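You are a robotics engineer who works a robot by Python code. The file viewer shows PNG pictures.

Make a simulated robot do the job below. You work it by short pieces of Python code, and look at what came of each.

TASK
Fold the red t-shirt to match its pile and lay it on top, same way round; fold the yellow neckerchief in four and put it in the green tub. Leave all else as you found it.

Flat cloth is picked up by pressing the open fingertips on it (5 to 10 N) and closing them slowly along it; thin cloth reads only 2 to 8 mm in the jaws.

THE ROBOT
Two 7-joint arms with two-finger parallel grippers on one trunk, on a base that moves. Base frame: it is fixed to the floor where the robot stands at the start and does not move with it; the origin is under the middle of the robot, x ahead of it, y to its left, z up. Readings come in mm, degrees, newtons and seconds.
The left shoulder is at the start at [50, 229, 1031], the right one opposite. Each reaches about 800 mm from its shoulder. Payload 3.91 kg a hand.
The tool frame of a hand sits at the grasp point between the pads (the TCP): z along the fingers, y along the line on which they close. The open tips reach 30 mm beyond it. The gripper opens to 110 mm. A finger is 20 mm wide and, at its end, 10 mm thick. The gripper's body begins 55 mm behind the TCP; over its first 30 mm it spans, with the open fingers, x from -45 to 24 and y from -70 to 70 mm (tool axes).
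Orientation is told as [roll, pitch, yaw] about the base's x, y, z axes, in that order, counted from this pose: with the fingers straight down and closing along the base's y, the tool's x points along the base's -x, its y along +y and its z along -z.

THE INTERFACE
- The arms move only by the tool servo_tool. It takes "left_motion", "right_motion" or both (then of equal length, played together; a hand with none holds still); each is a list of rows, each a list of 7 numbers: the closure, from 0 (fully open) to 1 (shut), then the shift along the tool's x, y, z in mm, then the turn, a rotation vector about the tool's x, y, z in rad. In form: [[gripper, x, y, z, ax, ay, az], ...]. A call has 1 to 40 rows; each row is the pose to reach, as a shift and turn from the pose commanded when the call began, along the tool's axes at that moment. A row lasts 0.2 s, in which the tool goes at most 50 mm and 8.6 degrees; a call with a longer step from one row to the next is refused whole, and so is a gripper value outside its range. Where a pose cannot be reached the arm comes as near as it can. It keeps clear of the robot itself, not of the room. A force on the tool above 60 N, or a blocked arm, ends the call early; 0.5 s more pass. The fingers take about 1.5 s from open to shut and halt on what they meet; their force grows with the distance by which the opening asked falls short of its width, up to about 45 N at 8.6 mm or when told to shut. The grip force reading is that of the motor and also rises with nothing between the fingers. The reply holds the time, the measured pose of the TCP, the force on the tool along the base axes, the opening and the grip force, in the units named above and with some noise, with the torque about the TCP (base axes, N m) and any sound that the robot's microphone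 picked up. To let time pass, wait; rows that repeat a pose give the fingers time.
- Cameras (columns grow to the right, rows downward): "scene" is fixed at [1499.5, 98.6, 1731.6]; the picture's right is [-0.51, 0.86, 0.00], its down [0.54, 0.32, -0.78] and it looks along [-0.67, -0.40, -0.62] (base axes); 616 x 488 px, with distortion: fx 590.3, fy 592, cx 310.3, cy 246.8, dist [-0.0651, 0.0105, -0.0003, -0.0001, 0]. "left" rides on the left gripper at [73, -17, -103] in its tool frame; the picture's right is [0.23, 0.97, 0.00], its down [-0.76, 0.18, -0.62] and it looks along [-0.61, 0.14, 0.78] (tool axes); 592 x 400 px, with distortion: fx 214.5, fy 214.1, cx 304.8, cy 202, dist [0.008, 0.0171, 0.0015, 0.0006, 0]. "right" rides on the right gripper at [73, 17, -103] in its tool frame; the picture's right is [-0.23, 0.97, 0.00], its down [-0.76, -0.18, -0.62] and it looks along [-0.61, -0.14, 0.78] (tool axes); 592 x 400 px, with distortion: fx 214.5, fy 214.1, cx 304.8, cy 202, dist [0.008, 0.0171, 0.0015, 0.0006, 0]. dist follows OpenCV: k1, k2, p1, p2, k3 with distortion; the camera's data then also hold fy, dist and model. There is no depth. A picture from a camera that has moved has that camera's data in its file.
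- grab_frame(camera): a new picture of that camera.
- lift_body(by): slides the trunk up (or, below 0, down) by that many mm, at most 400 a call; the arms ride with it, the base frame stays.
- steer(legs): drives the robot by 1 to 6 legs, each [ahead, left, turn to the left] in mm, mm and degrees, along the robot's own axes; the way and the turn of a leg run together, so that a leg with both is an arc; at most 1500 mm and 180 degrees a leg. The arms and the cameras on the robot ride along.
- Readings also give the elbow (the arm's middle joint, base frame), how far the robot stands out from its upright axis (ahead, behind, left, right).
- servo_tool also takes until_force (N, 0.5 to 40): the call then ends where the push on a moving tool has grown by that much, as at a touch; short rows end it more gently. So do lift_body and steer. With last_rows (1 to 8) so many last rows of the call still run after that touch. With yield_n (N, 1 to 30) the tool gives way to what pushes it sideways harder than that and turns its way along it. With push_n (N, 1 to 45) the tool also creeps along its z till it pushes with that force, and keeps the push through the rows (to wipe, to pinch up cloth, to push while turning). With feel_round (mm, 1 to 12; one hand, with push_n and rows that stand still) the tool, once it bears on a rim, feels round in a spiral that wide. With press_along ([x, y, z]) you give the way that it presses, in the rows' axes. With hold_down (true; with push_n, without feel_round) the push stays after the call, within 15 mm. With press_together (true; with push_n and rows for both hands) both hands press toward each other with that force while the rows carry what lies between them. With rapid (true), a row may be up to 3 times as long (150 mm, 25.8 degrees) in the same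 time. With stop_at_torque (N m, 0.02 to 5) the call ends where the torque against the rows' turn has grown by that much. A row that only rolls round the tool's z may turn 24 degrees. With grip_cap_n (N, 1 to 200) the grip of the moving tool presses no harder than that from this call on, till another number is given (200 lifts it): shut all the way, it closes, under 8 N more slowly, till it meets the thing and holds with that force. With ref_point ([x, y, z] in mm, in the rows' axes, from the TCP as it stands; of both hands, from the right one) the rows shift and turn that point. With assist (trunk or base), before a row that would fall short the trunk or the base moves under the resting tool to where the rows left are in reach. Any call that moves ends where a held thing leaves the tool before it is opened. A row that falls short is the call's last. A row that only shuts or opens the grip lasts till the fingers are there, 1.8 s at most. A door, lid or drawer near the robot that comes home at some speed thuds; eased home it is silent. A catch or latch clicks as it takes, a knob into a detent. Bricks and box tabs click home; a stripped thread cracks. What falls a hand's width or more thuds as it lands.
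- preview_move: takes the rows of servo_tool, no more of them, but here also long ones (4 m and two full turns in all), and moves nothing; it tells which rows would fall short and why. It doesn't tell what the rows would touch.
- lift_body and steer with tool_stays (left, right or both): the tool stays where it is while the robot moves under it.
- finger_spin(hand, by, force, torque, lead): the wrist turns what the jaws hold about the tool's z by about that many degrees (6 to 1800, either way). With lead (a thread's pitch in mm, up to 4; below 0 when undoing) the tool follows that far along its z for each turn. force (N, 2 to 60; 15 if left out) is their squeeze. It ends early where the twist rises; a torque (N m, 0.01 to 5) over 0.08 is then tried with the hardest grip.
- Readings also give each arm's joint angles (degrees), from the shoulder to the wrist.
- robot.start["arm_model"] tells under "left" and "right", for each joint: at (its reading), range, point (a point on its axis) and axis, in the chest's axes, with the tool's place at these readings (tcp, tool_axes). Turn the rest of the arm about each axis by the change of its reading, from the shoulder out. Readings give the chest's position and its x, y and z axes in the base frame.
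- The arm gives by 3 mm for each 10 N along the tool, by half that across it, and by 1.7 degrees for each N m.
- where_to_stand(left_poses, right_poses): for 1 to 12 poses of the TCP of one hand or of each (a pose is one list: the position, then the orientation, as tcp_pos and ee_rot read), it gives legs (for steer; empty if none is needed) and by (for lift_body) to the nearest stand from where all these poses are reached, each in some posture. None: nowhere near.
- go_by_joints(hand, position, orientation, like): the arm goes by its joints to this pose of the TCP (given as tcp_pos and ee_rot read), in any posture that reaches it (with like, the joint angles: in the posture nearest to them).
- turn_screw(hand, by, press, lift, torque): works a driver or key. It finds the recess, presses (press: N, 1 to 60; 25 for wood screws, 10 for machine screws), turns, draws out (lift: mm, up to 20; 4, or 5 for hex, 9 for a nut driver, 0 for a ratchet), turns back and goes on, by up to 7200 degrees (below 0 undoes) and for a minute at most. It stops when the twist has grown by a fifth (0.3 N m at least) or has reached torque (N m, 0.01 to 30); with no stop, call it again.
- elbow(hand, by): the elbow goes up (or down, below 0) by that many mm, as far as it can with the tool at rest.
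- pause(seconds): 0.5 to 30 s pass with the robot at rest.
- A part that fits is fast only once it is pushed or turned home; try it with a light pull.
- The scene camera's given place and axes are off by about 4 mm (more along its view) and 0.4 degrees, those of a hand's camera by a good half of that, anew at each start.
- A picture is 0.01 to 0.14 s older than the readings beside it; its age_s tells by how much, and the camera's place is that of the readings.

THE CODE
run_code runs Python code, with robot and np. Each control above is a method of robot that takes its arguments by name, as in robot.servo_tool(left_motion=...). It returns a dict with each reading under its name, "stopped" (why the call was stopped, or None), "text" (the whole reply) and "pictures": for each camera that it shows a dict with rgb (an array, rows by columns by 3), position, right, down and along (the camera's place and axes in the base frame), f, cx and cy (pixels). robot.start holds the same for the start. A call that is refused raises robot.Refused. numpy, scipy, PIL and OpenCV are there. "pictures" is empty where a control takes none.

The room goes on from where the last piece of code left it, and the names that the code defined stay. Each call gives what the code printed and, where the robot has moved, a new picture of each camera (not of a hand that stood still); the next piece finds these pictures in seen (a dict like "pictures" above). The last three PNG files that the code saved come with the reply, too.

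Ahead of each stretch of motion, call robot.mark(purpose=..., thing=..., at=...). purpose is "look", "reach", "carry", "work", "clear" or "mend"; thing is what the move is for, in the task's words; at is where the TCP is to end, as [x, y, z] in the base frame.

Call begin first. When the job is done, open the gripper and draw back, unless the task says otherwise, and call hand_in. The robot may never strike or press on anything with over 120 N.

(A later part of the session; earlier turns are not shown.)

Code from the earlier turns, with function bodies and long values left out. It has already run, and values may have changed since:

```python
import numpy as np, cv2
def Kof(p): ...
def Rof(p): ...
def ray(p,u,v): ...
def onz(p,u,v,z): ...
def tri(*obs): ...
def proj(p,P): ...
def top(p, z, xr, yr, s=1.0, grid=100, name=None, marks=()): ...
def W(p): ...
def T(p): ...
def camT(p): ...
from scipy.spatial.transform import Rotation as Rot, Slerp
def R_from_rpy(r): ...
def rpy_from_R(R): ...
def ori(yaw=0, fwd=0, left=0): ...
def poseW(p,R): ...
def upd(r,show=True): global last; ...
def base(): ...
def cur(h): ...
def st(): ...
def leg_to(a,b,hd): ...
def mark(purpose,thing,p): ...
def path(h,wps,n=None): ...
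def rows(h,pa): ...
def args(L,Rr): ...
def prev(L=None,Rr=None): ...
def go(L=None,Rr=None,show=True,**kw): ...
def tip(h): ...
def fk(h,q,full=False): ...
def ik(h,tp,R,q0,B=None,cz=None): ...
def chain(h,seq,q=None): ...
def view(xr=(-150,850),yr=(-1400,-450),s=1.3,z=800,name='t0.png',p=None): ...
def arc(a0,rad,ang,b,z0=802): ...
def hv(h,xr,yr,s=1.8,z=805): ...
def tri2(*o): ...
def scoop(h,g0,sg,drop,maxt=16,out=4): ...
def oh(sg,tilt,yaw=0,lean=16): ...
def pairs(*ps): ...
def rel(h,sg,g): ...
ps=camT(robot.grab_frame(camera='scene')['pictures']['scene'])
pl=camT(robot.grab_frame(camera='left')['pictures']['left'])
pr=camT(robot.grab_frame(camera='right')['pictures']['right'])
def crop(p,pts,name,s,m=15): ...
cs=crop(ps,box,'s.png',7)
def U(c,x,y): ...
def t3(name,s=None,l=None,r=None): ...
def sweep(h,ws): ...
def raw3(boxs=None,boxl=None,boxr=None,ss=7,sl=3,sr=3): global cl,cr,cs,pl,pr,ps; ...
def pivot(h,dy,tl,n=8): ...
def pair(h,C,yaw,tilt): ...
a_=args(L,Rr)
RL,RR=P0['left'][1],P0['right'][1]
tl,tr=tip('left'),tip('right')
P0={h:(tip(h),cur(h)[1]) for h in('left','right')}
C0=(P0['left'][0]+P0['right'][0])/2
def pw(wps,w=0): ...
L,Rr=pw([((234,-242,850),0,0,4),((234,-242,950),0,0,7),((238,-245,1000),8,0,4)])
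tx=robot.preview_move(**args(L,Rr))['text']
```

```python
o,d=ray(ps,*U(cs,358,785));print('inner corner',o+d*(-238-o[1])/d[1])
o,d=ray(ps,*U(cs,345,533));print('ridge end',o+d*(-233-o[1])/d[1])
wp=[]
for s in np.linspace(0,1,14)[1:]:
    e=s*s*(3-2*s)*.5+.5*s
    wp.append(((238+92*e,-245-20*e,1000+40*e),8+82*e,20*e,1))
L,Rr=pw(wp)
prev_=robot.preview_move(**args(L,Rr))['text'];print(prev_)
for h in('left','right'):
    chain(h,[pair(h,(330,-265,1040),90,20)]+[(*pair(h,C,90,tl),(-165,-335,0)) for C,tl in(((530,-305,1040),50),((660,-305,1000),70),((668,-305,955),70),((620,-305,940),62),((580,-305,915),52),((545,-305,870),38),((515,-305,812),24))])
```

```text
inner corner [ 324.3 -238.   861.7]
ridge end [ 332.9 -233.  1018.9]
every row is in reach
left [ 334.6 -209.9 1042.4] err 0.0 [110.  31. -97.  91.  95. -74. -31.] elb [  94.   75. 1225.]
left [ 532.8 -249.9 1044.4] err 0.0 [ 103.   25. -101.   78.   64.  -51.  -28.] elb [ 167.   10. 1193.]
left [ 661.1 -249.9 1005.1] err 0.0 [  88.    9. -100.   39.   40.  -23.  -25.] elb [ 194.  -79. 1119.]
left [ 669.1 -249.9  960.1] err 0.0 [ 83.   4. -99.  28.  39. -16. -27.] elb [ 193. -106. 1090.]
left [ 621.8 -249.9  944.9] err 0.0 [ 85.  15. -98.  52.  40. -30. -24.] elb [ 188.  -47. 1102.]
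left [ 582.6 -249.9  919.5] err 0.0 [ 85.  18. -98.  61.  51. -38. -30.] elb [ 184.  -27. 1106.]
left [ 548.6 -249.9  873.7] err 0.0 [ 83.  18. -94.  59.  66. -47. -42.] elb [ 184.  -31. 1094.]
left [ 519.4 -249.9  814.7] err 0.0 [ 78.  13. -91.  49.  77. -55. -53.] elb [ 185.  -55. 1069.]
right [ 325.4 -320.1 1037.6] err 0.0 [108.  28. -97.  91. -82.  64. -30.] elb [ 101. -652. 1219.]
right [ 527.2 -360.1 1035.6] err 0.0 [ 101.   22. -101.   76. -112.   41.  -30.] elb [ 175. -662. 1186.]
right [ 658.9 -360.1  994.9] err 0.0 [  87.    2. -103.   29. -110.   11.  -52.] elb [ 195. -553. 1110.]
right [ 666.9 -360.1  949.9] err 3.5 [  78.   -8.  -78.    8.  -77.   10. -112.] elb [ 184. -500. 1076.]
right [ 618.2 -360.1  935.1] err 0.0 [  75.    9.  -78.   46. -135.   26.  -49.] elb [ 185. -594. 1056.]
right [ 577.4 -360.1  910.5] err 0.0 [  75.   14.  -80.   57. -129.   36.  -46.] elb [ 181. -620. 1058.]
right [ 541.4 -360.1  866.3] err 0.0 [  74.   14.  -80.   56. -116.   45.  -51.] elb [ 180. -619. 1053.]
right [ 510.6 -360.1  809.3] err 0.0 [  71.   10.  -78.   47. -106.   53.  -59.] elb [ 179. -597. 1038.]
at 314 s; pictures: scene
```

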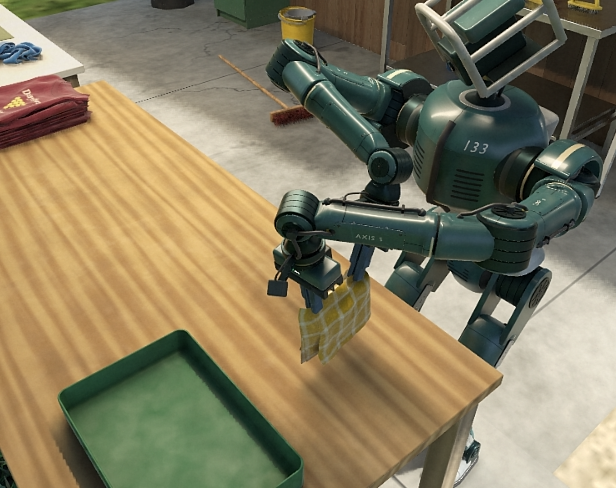

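```python
E={'left':np.array([2,-4,1.]),'right':np.array([-2,4,-1.])}
def pair(h,C,yaw,tilt):
    Rp=Rot.from_rotvec([0,-np.radians(tilt),0]).as_matrix()@Rot.from_euler('z',yaw,degrees=True).as_matrix()
    return np.array(C,float)+Rp@(P0[h][0]-E[h]-C0)+E[h],Rp@P0[h][1]
L,Rr=pw(wp)
tx=robot.preview_move(**args(L,Rr))['text'];print(tx)
if tx.startswith('every'):
    mark('carry','yellow neckerchief',(505,-262,840))
    go(L,Rr,show=False)
    upd(robot.steer(legs=[leg_to(-165,-335,0)]))
    cam=view((380,780),(-520,-20),z=860,s=2)
    raw3([[250,-150,800],[520,-150,800],[520,-420,800],[250,-420,1100]],ss=4.5)
```

```text
every row is in reach
t 318.9 stopped: None base [-164.6 -336.8    0. ] chest z 1132.6
  left tcp [ 376.3 -247.6 1068.7] tip [ 386.2 -252.7 1040.9] rpy [ 20.   -9.4 -93.2] F [ 0.6  0.2 -0.1] w 2.5 gf 45.6 q [ 115.   29. -105.   91.  100.  -70.  -31.] elb [ 138.   31. 1247.]
  right tcp [ 369.6 -361.4 1064.9] tip [ 379.2 -351.  1038.5] rpy [ 21.3  18.9 -82.4] F [-0.1  0.3 -0.3] w 2.5 gf 44.6 q [ 111.   27. -101.   91.  -79.   62.  -30.] elb [ 152. -684. 1232.]
  > stops so far: 1
s.png 153 188 4.5 [ 778.  340. 1732.]
at 320 s; pictures: scene, right, left, t0.png, s.png
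```

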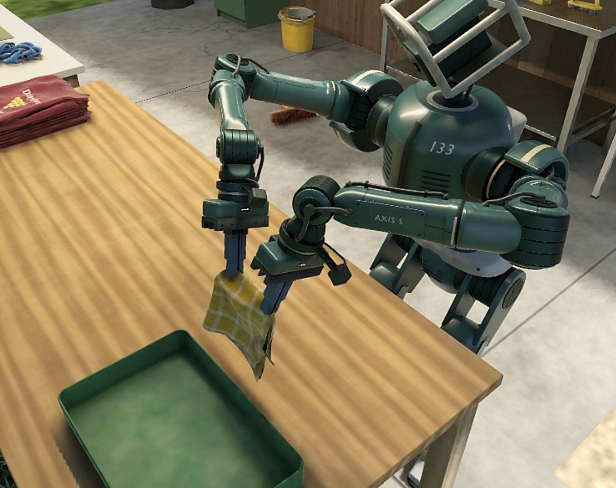

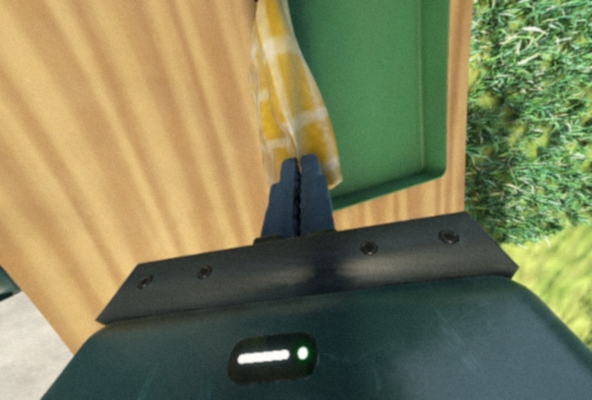

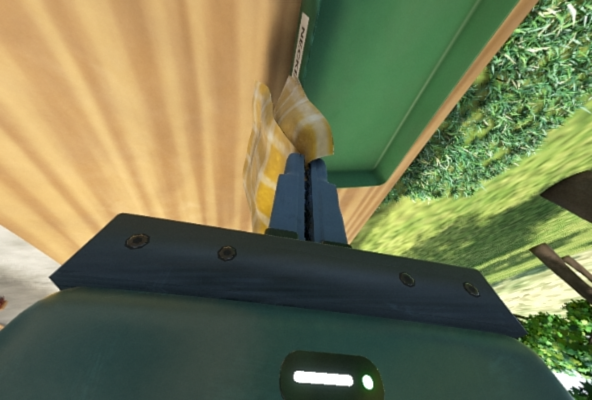

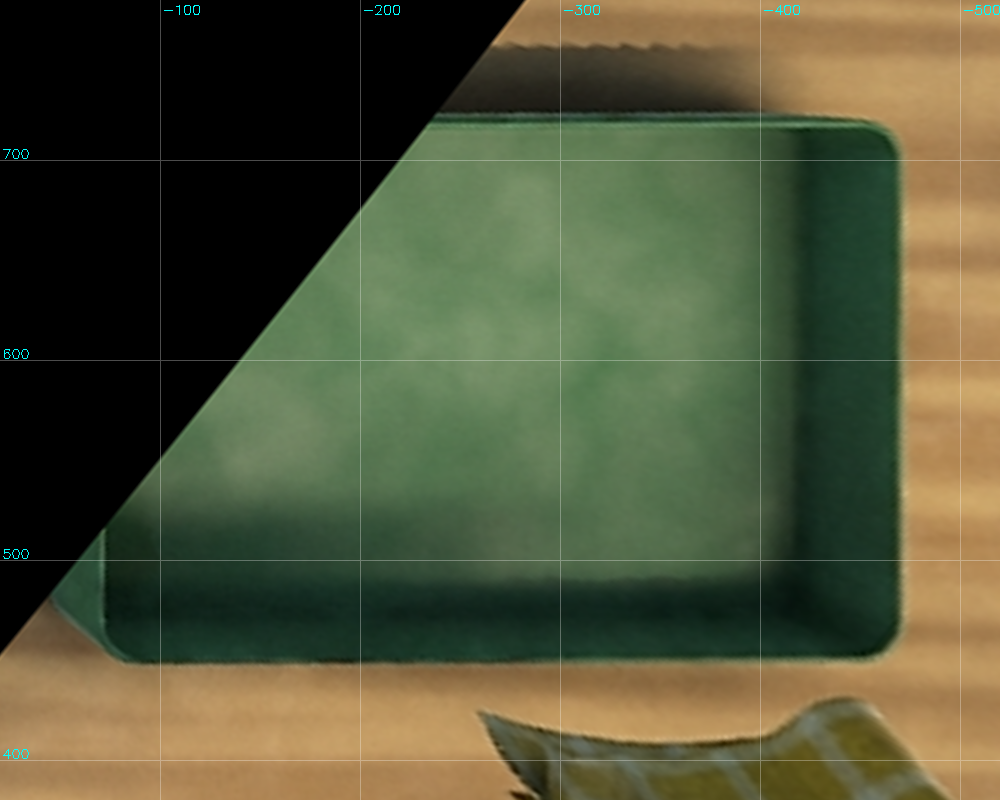

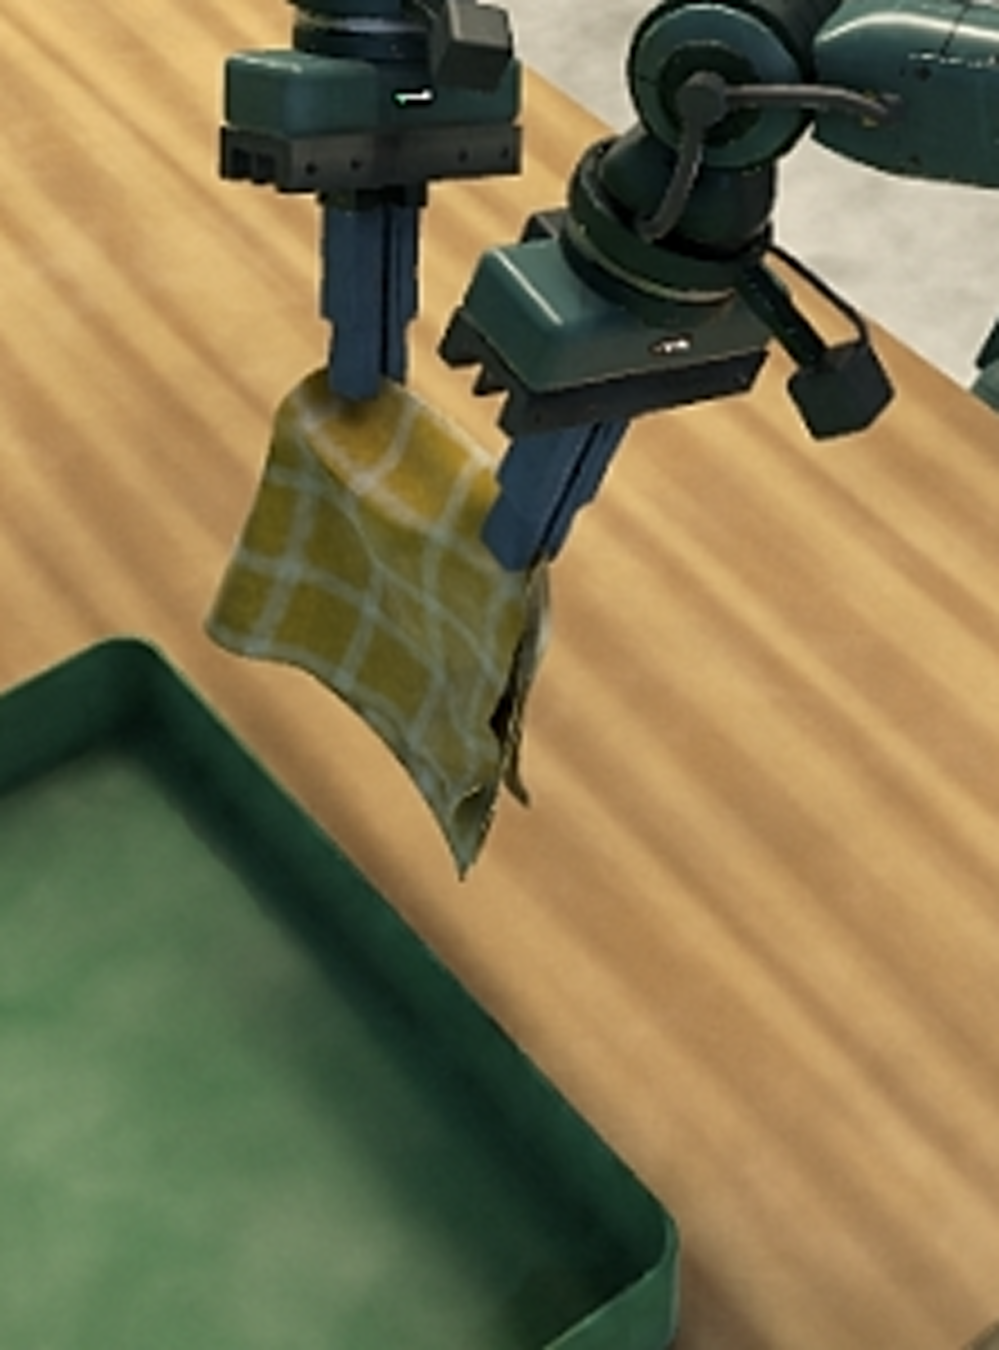

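```python
L,Rr=pw([((400,-302,1040),90,23,2),((530,-305,1035),90,48,6),((630,-307,1005),90,65,5),((662,-308,972),90,70,4)])
tx=robot.preview_move(**args(L,Rr))['text'];print(tx)
if tx.startswith('every'):
    go(L,Rr)
    raw3([[450,-150,800],[720,-200,800],[720,-450,800],[520,-420,1100]],ss=5)
```

```text
every row is in reach
t 325.8 stopped: None base [-164.4 -337.     0. ] chest z 1133.3
  left tcp [ 636.4 -253.8  984.5] tip [ 664.1 -258.9  974.2] rpy [ 69.9  -3.5 -99.2] F [ 0.6 -0.6  0.4] w 2.5 gf 44.8 q [  88.    5. -110.   34.   39.  -19.  -15.] elb [ 194.  -99. 1113.]
  right tcp [ 632.8 -367.   980.4] tip [ 659.3 -356.8  970.8] rpy [ 71.1   6.8 -71.2] F [-0.6  1.6  0.1] w 2.5 gf 45.0 q [  86.    0. -111.   27. -113.    7.  -42.] elb [ 193. -544. 1104.]
  > left joints allow a turn about the tool's z of: [190.0, -280.0]
  > right joints allow a turn about the tool's z of: [280.0, -210.0]
  > stops so far: 1
s.png 51 246 5 [ 778.  340. 1732.]
at 327 s; pictures: scene, right, left, s.png
```

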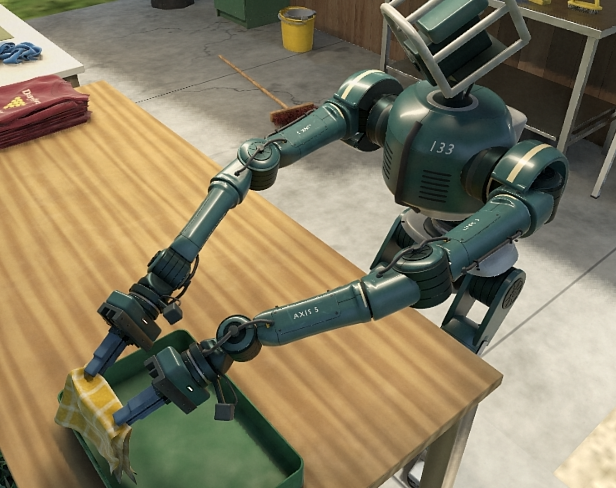

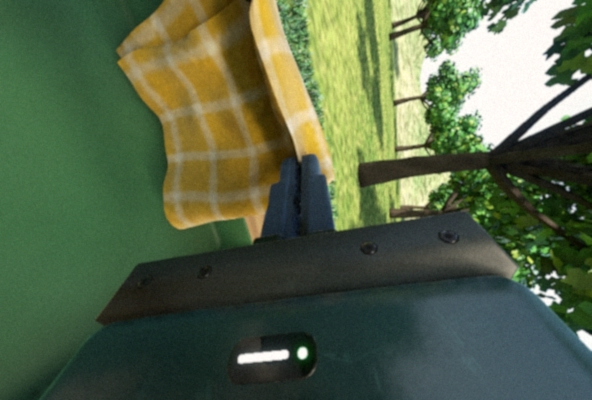

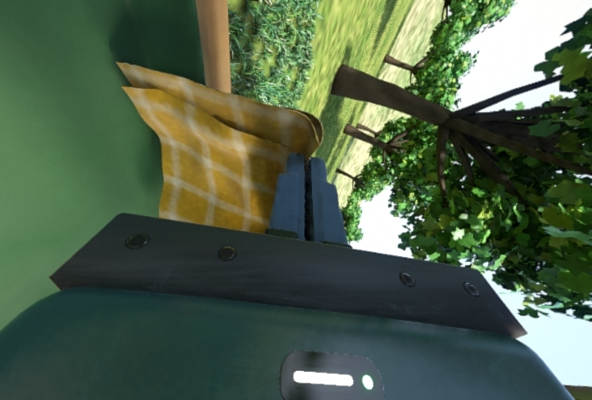

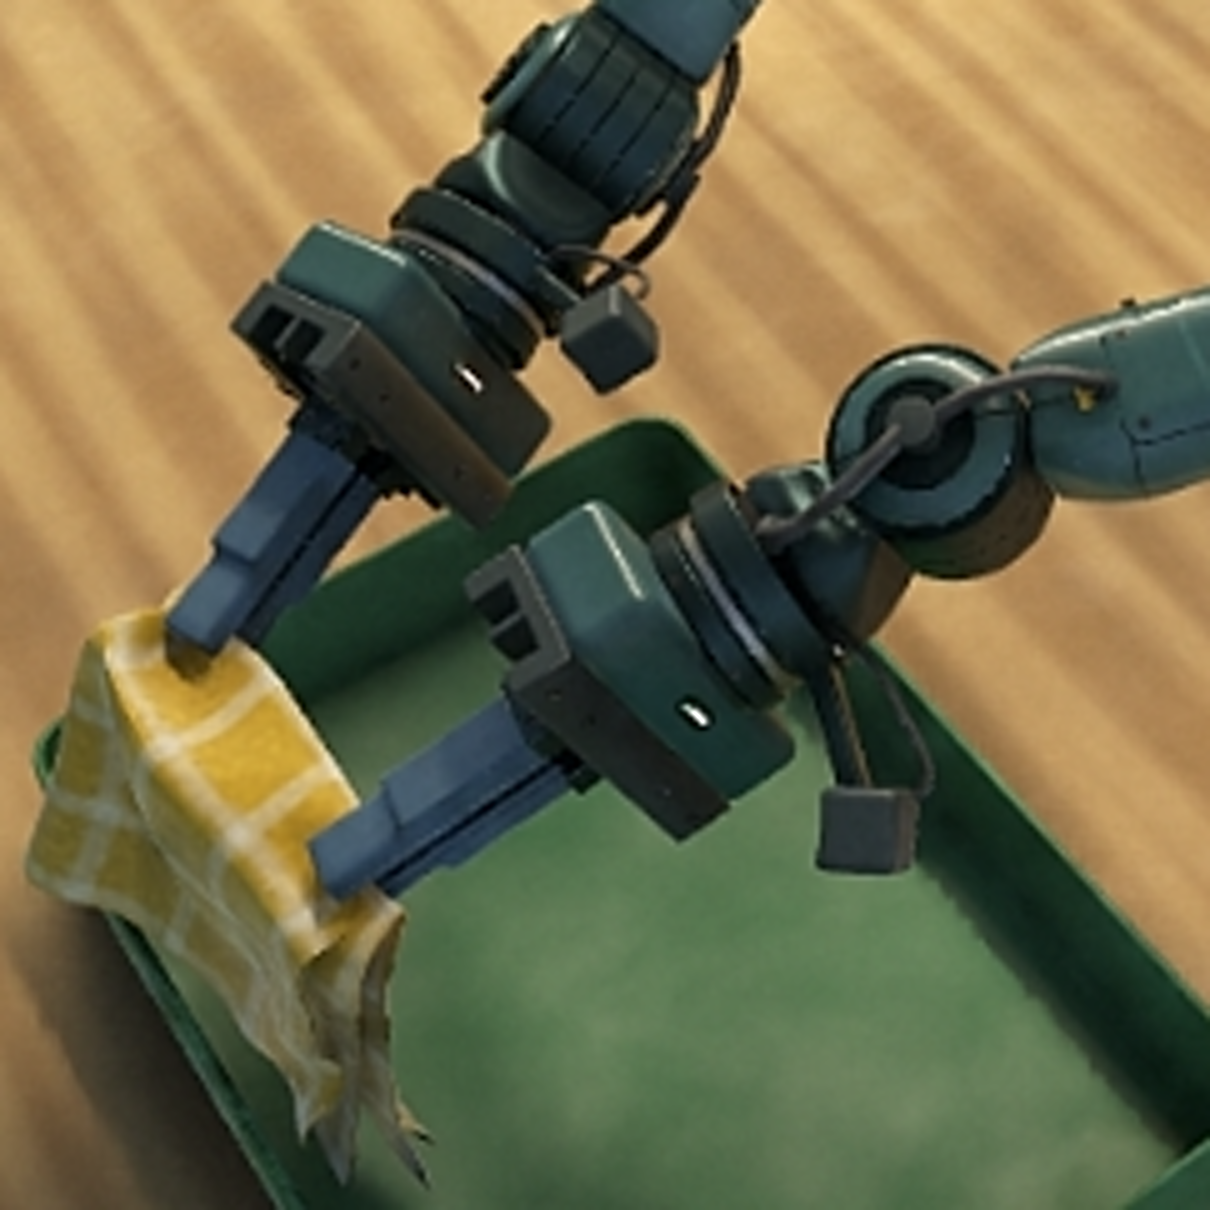

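```python
print(tri((pl,118,63),(pr,117,50),(ps,*U(cs,428,1185))))
print(tri((pl,122,87),(pr,118,63),(ps,*U(cs,430,1140))))
print(tri((pl,161,137),(pr,163,113)))
for nm,(u,v),b in(('right bottom',(176,227),-385),):
    o,d=ray(pr,u,v);print(nm,o+d*(b-o[1])/d[1])
for nm,xy,b in(('top half left',(345,1185),-225),('top half right',(28,878),-385)):
    o,d=ray(ps,*U(cs,*xy));print(nm,o+d*(b-o[1])/d[1])
def clearance(h,t,R,w=0):
    # body + fingers + camera against near wall (a 442..449, z<=860) and side walls
    pts=[(x,y,z) for x in np.linspace(-45,24,8) for y in np.linspace(-70,70,29) for z in(-55,-70,-85,-110)]
    pts+=[(x,s*(w/2+th),z) for x in(-12,12) for s in(-1,1) for z,th in((30,10),(10,13),(0,19),(-20,21),(-35,23),(-55,25))]
    pts+=[(73+x,(-17 if h=='left' else 17)+y,-103+z) for x in(-20,20) for y in(-20,20) for z in(-20,15)]
    P=t-30*R[:,2]+np.array(pts)@R.T
    da=np.maximum(0,np.maximum(442-P[:,0],P[:,0]-451));dz=np.maximum(0,P[:,2]-860)
    db=np.maximum(0,P[:,1]+465)
    return np.hypot(da,dz).min().round(),np.hypot(db,dz).min().round(),P[:,2].min().round()
for C,tl,w in(((620,-305,935),62,0),((580,-305,908),52,0),((545,-305,865),40,0),((525,-305,835),30,0),((515,-305,812),24,0),((515,-305,812),24,24),((510,-305,812),20,24),((510,-305,818),28,24),((505,-305,815),24,20)):
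    print(C,tl,w,[clearance(h,*pair(h,C,90,tl),w) for h in('left','right')])
```

```text
(array([ 670.1, -241.6,  817.8]), [5.2, 8.0, 7.3])
(array([ 662.6, -253.6,  823.2]), [5.7, 7.6, 7.2])
(array([ 661.4, -291.9,  845.9]), [0.4, 0.4])
right bottom [ 625.1 -385.   856.7]
top half left [ 703.9 -225.   871.2]
top half right [ 740.6 -385.   888.4]
(620, -305, 935) 62 0 [(np.float64(79.0), np.float64(189.0), np.float64(913.0)), (np.float64(73.0), np.float64(57.0), np.float64(902.0))]
(580, -305, 908) 52 0 [(np.float64(51.0), np.float64(186.0), np.float64(901.0)), (np.float64(44.0), np.float64(50.0), np.float64(891.0))]
(545, -305, 865) 40 0 [(np.float64(23.0), np.float64(182.0), np.float64(859.0)), (np.float64(8.0), np.float64(39.0), np.float64(854.0))]
(525, -305, 835) 30 0 [(np.float64(16.0), np.float64(181.0), np.float64(830.0)), (np.float64(2.0), np.float64(35.0), np.float64(825.0))]
(515, -305, 812) 24 0 [(np.float64(6.0), np.float64(180.0), np.float64(807.0)), (np.float64(0.0), np.float64(30.0), np.float64(803.0))]
(515, -305, 812) 24 24 [(np.float64(6.0), np.float64(180.0), np.float64(802.0)), (np.float64(0.0), np.float64(30.0), np.float64(798.0))]
(510, -305, 812) 20 24 [(np.float64(8.0), np.float64(180.0), np.float64(804.0)), (np.float64(0.0), np.float64(32.0), np.float64(799.0))]
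(510, -305, 818) 28 24 [(np.float64(1.0), np.float64(180.0), np.float64(807.0)), (np.float64(0.0), np.float64(30.0), np.float64(803.0))]
(505, -305, 815) 24 20 [(np.float64(2.0), np.float64(180.0), np.float64(806.0)), (np.float64(0.0), np.float64(31.0), np.float64(802.0))]
at 327 s; pictures: none, as the robot has not moved
```

```python
for C,tl,w in(((580,-305,900),48,0),((545,-305,862),32,0),((525,-305,838),21,0),((512,-305,820),15,0),((512,-305,820),15,24),((505,-305,820),18,24),((505,-305,822),20,24),((500,-305,820),20,24),((510,-305,818),12,24)):
    print(C,tl,w,[[float(x) for x in clearance(h,*pair(h,C,90,tl),w)] for h in('left','right')])
lay=[((660,-308,950),90,69,2),((645,-307,936),90,66,2),((615,-305,925),90,58,3),((580,-303,900),90,48,3)]
lay2=[((545,-302,863),90,32,4),((522,-302,838),90,21,3),((508,-302,821),90,15,3)]
prev(*pw(lay+lay2))
```

```text
(580, -305, 900) 48 0 [[50.0, 186.0, 893.0], [43.0, 49.0, 888.0]]
(545, -305, 862) 32 0 [[34.0, 185.0, 856.0], [18.0, 43.0, 852.0]]
(525, -305, 838) 21 0 [[30.0, 184.0, 834.0], [14.0, 41.0, 829.0]]
(512, -305, 820) 15 0 [[23.0, 182.0, 816.0], [8.0, 38.0, 812.0]]
(512, -305, 820) 15 24 [[19.0, 182.0, 813.0], [8.0, 38.0, 809.0]]
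(505, -305, 820) 18 24 [[10.0, 181.0, 812.0], [2.0, 36.0, 808.0]]
(505, -305, 822) 20 24 [[9.0, 181.0, 814.0], [2.0, 36.0, 809.0]]
(500, -305, 820) 20 24 [[4.0, 181.0, 812.0], [0.0, 35.0, 807.0]]
(510, -305, 818) 12 24 [[19.0, 183.0, 812.0], [9.0, 39.0, 808.0]]
left_motion 20 max step 13.5 4.0
right_motion 20 max step 13.6 4.0
every row is in reach
at 327 s; pictures: scene
```

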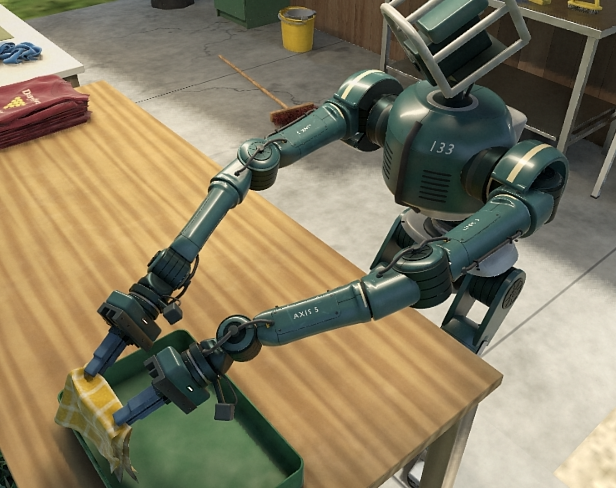

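```python
go(*pw([((660,-308,952),90,69,2),((645,-307,941),90,62,2),((615,-305,931),90,50,3),((590,-304,917),90,41,2)]))
raw3([[450,-150,800],[720,-200,800],[720,-450,800],[520,-420,1000]],ss=5)
```

```text
t 329.2 stopped: None base [-164.5 -336.9    0. ] chest z 1132.9
  left tcp [ 573.7 -250.   940.7] tip [ 593.1 -255.4  918.5] rpy [ 41.7  -7.6 -97. ] F [ 0.6 -1.2  0.2] w 2.5 gf 44.6 q [  92.   10. -108.   45.   85.  -40.  -50.] elb [ 193.  -71. 1135.]
  right tcp [ 567.5 -363.8  936.3] tip [ 586.  -353.4  915.1] rpy [ 43.1  14.9 -76. ] F [-0.4  1.9  0.4] w 2.5 gf 45.3 q [  90.    6. -109.   41.  -81.   33.  -61.] elb [ 194. -577. 1128.]
  > left joints allow a turn about the tool's z of: [120.0, -220.0]
  > right joints allow a turn about the tool's z of: [240.0, -110.0]
  > stops so far: 1
s.png 51 290 5 [ 778.  340. 1732.]
at 330 s; pictures: scene, right, left, s.png
```

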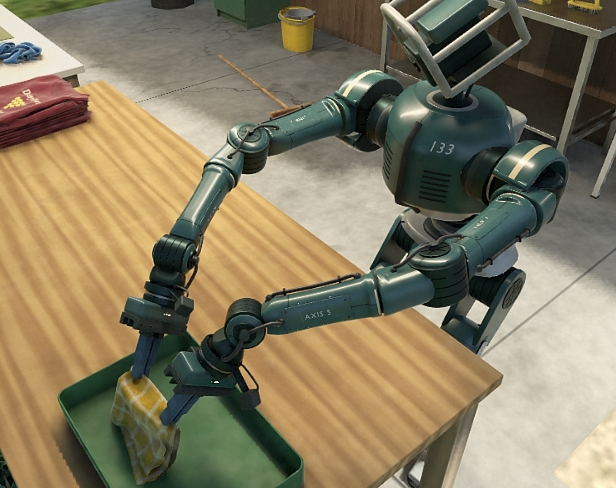

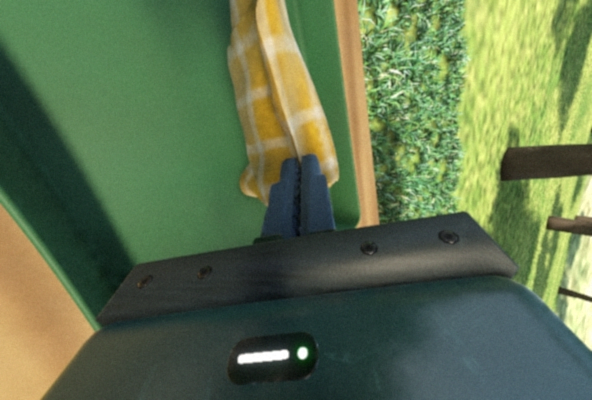

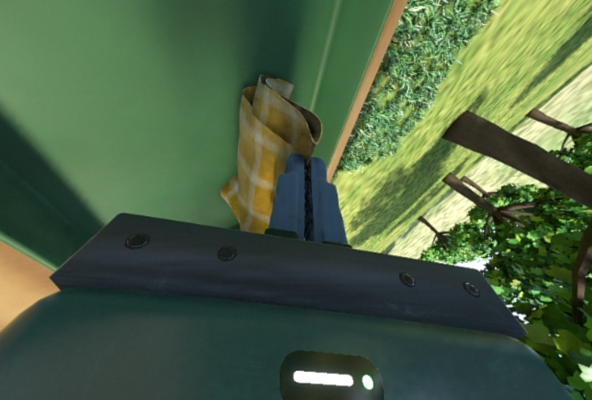

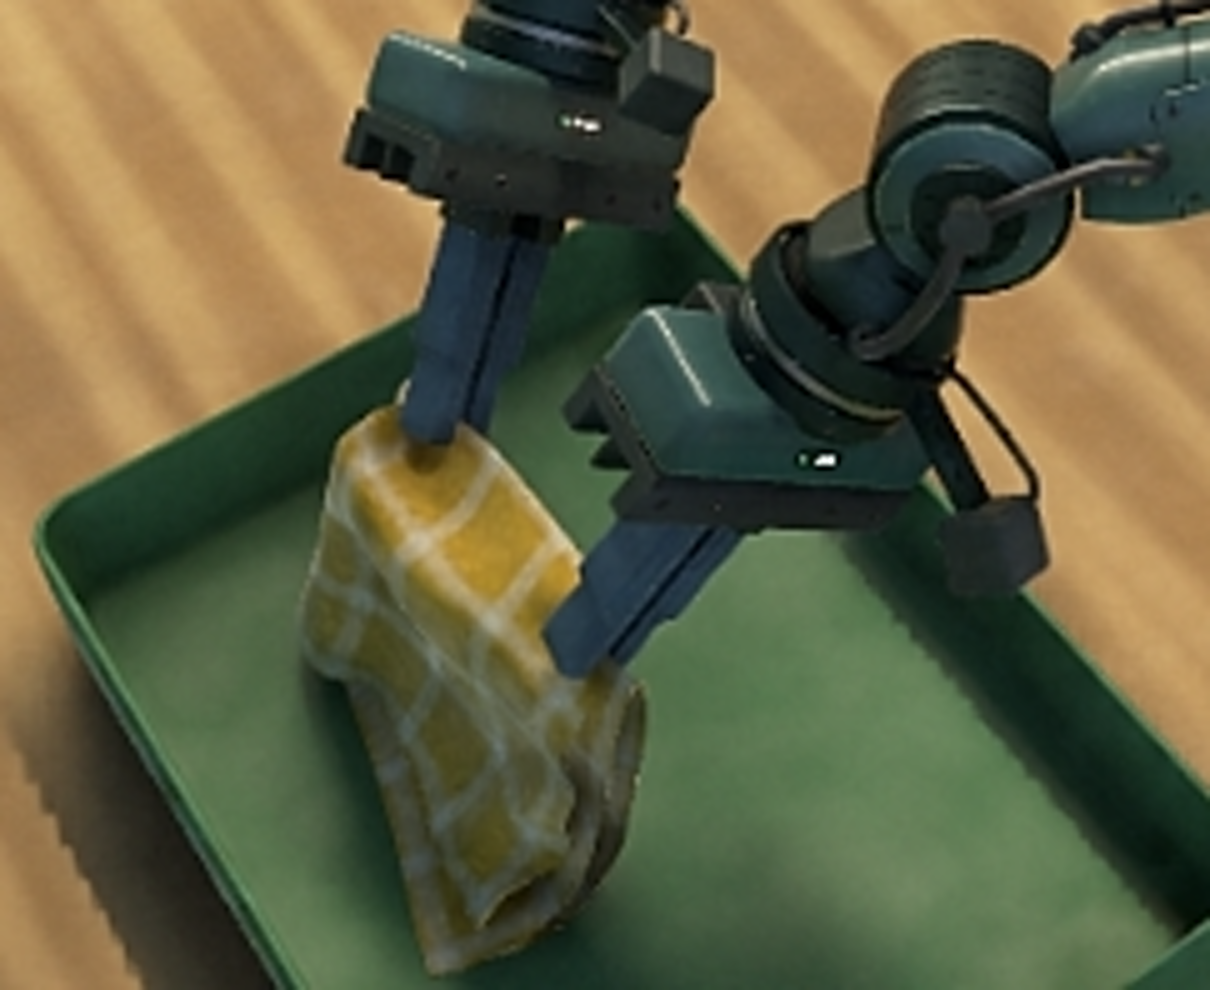

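```python
print(tri((pl,221,192),(pr,241,186)))
cl=crop(pl,[[560,-200,800],[680,-200,800],[560,-420,800],[600,-220,930]],'l.png',5)
cr=crop(pr,[[560,-260,800],[680,-260,800],[560,-430,800],[610,-370,930]],'r.png',5)
```

```text
(array([ 571.2, -368.3,  818.5]), [1.0, 1.0])
l.png 154 0 5 [ 503. -160.  997.]
r.png 173 58 5 [ 501. -331. 1038.]
at 330 s; pictures: l.png, r.png
```

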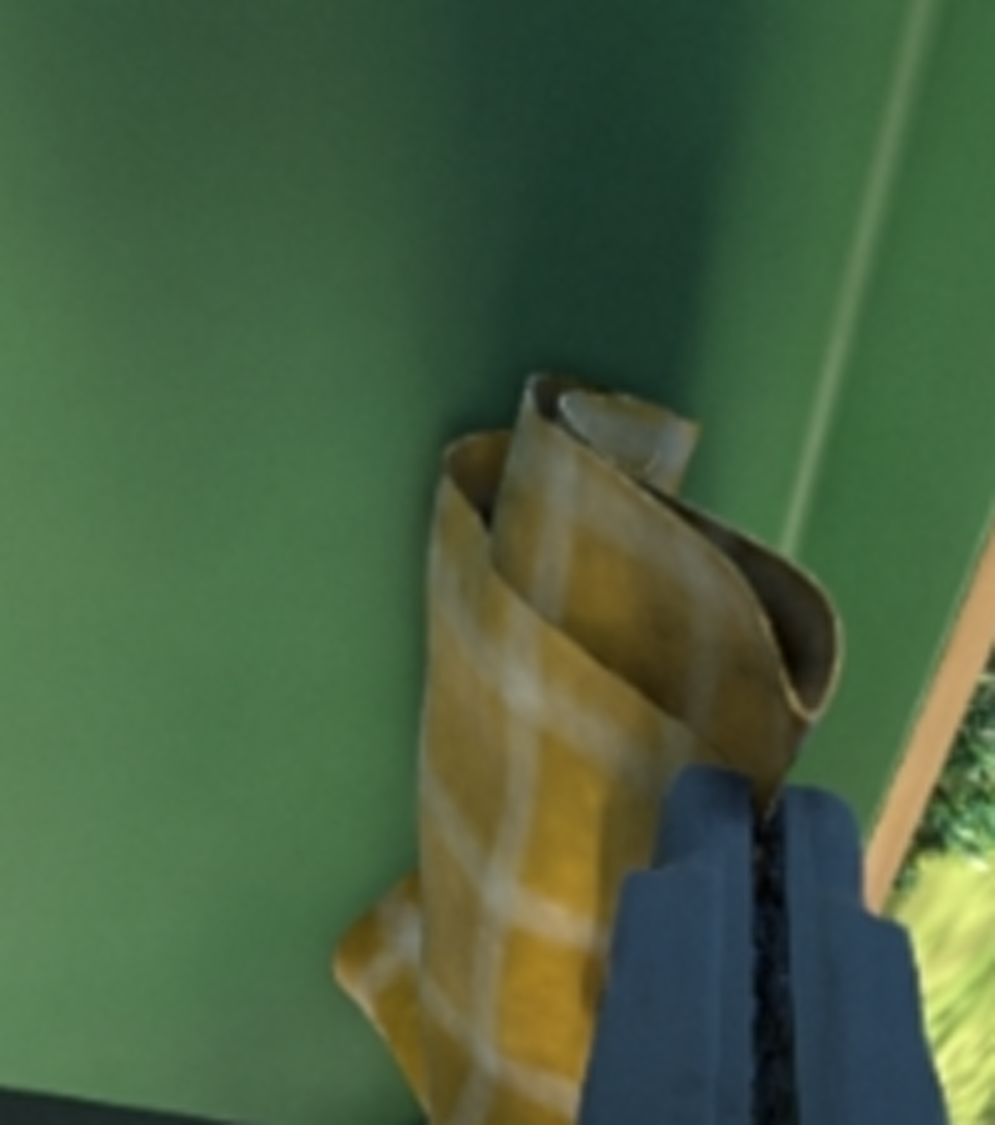

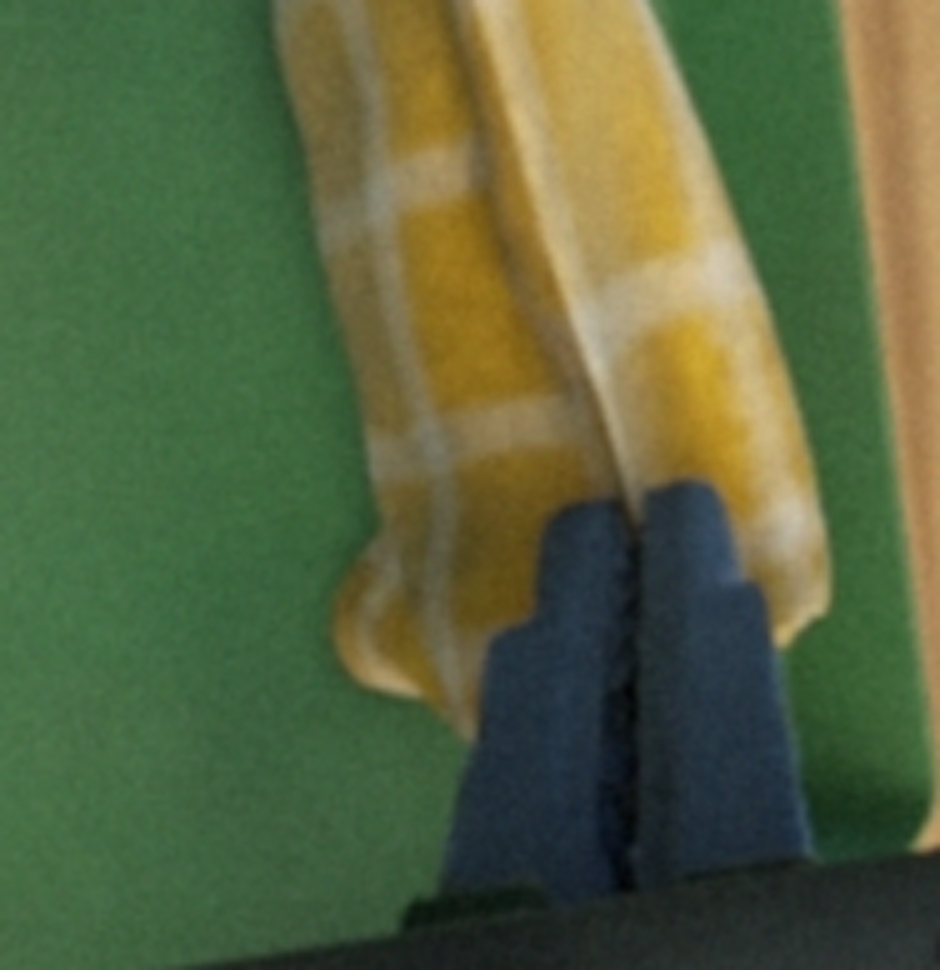

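```python
for C,tl,w in(((540,-303,885),25,0),((510,-302,852),15,0),((492,-302,820),8,0),((492,-302,820),8,24),((488,-302,820),6,24)):
    print(C,tl,w,[[float(x) for x in clearance(h,*pair(h,C,90,tl),w)] for h in('left','right')])
go(*pw([((563,-303,903),90,32,2),((538,-303,884),90,24,3)]))
raw3([[450,-150,800],[720,-200,800],[720,-450,800],[480,-420,950]],[[520,-200,800],[680,-200,800],[520,-420,800],[560,-220,900]],[[520,-260,800],[680,-260,800],[520,-430,800],[680,-420,800]],6,4.5,4.5)
```

```text
(540, -303, 885) 25 0 [[69.0, 198.0, 880.0], [53.0, 67.0, 876.0]]
(510, -302, 852) 15 0 [[40.0, 193.0, 848.0], [33.0, 55.0, 844.0]]
(492, -302, 820) 8 0 [[18.0, 187.0, 817.0], [11.0, 44.0, 814.0]]
(492, -302, 820) 8 24 [[6.0, 187.0, 816.0], [0.0, 44.0, 812.0]]
(488, -302, 820) 6 24 [[5.0, 188.0, 817.0], [0.0, 45.0, 813.0]]
t 330.9 stopped: None base [-164.4 -337.     0. ] chest z 1135.9
  left tcp [ 529.3 -248.9  911.5] tip [ 541.3 -254.   884.5] rpy [ 24.4  -9.  -94. ] F [ 0.5 -0.5  0. ] w 2.5 gf 45.1 q [  90.   10. -105.   43.   96.  -54.  -57.] elb [ 193.  -73. 1131.]
  right tcp [ 523.7 -361.7  908.7] tip [ 535.1 -351.4  883. ] rpy [ 25.3  18.4 -81.8] F [-0.6  1.   0.2] w 2.5 gf 44.7 q [  88.    6. -104.   40.  -74.   49.  -63.] elb [ 195. -576. 1123.]
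  > left joints allow a turn about the tool's z of: [110.0, -230.0]
  > right joints allow a turn about the tool's z of: [240.0, -110.0]
  > stops so far: 1
s.png 51 299 6 [ 778.  340. 1732.]
l.png 229 14 4.5 [ 476. -159.  986.]
r.png 222 31 4.5 [ 490. -329. 1026.]
at 331 s; pictures: scene, right, left, s.png, l.png, r.png
```

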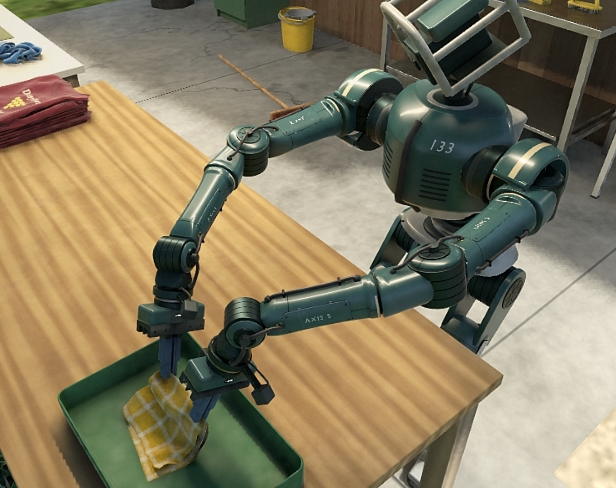

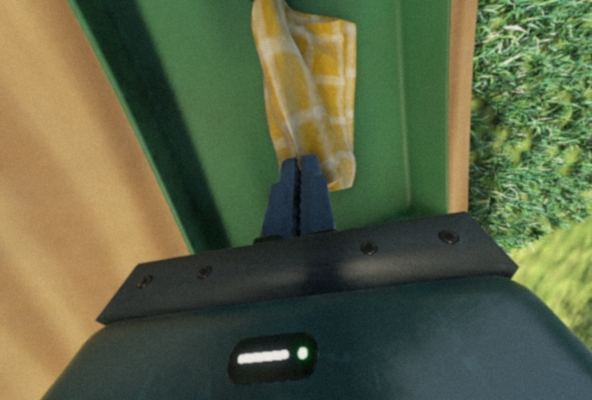

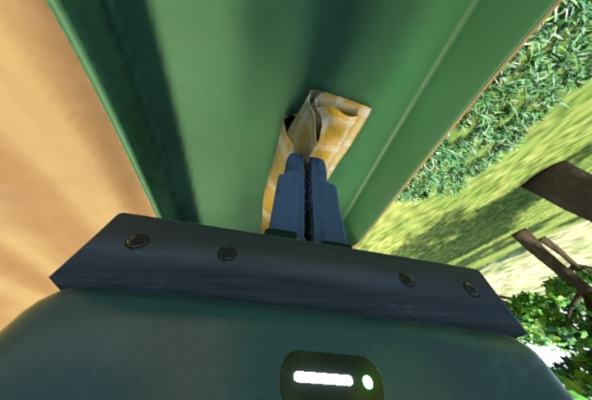

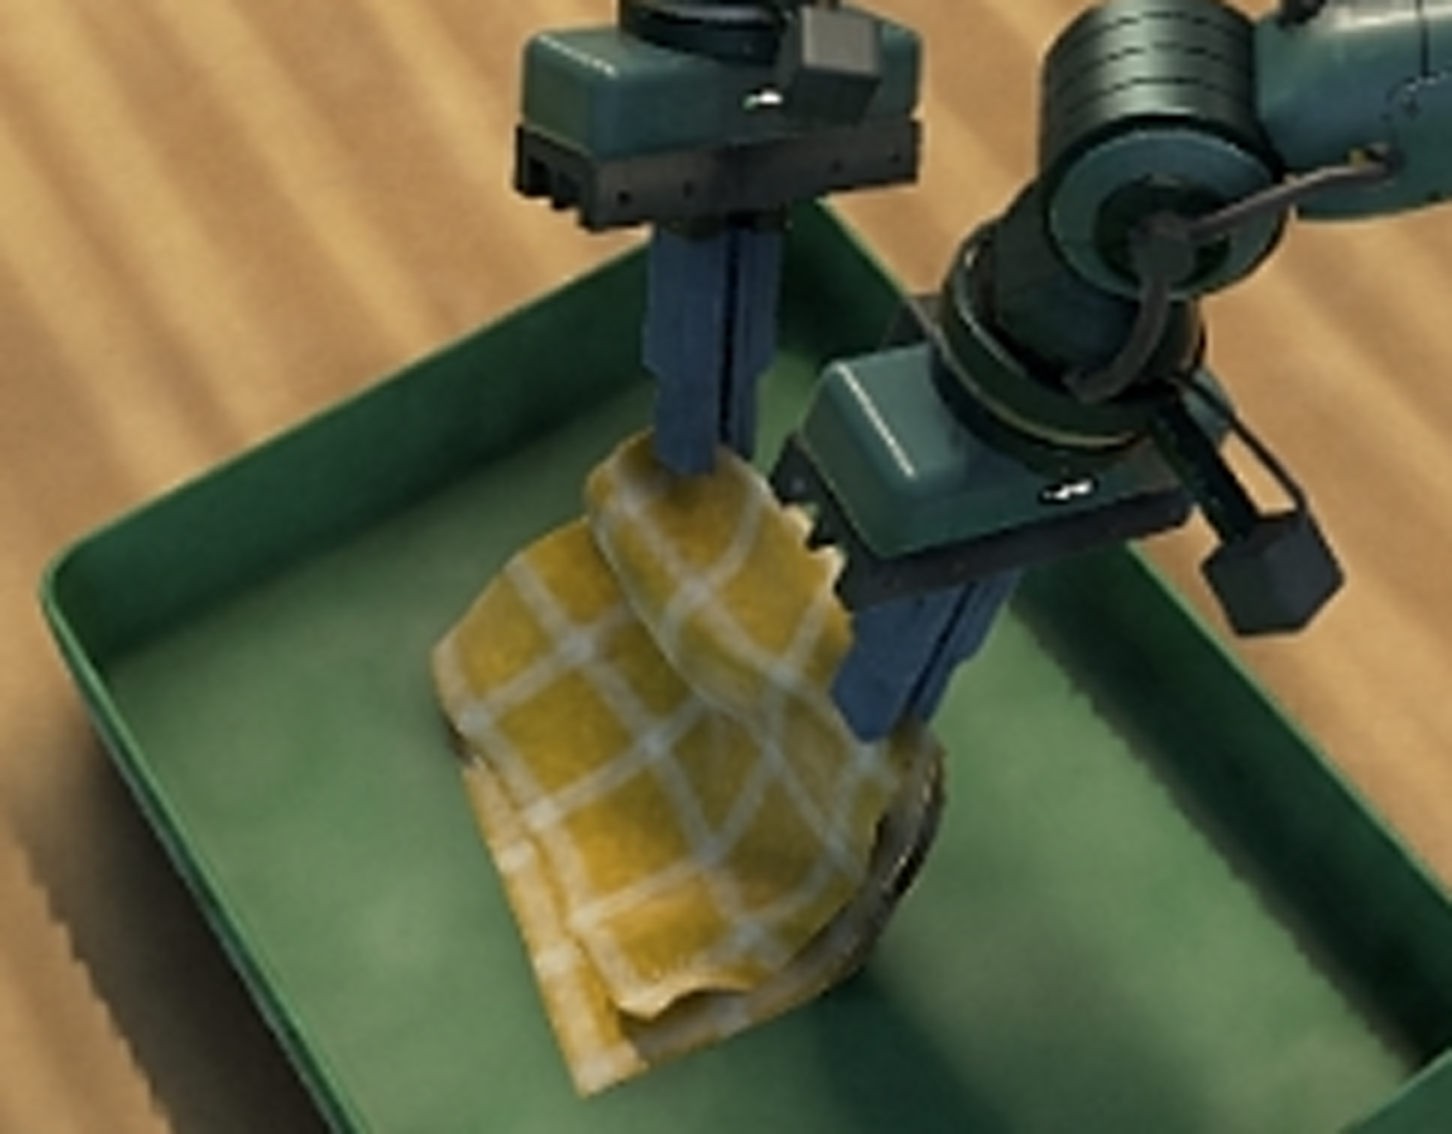

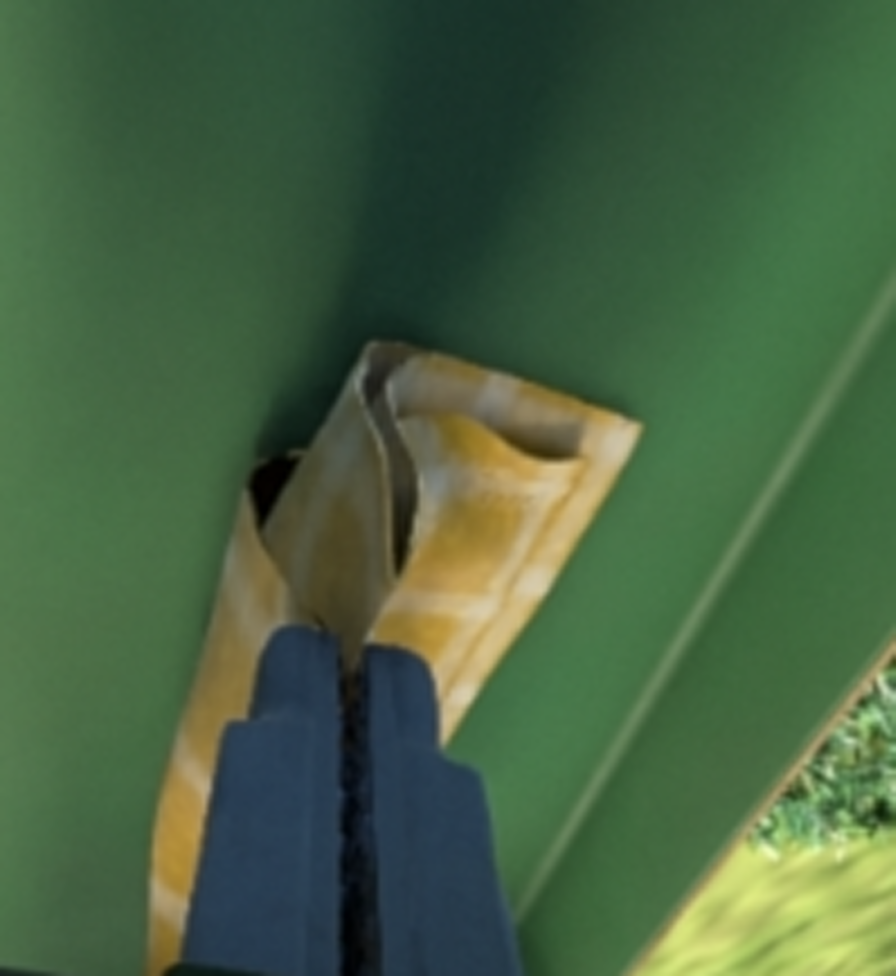

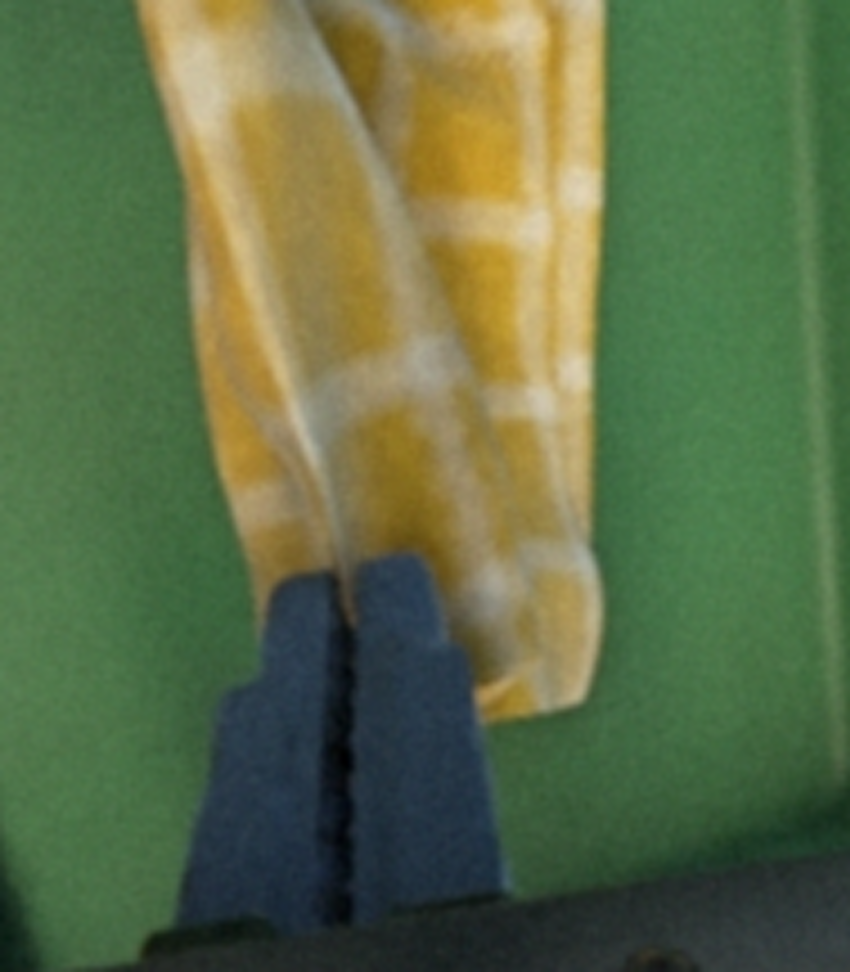

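```python
print('ends',onz(pl,370,108,808),onz(pr,356,23,808),onz(pr,353,186,825))
print('rim r',onz(pr,70,2,860),onz(pr,187,250,860),'floor edge',onz(pr,196,248,801))
print('rim l',onz(pl,49,2,860),onz(pl,146,214,860),onz(pl,160,216,802))
hv('left',(400,740),(-480,-100),s=2.5,z=860);hv('right',(400,740),(-500,-150),s=2.5,z=860)
```

```text
ends [ 647.8 -247.1  808. ] [ 642.4 -239.8  808. ] [ 603.  -393.7  825. ]
rim r [ 440.6 -243.9  860. ] [ 440.2 -390.5  860. ] floor edge [ 430.5 -413.4  801. ]
rim l [ 439.2 -192.3  860. ] [ 432.9 -311.1  860. ] [ 424.1 -388.   802. ]
at 331 s; pictures: l.png, r.png
```

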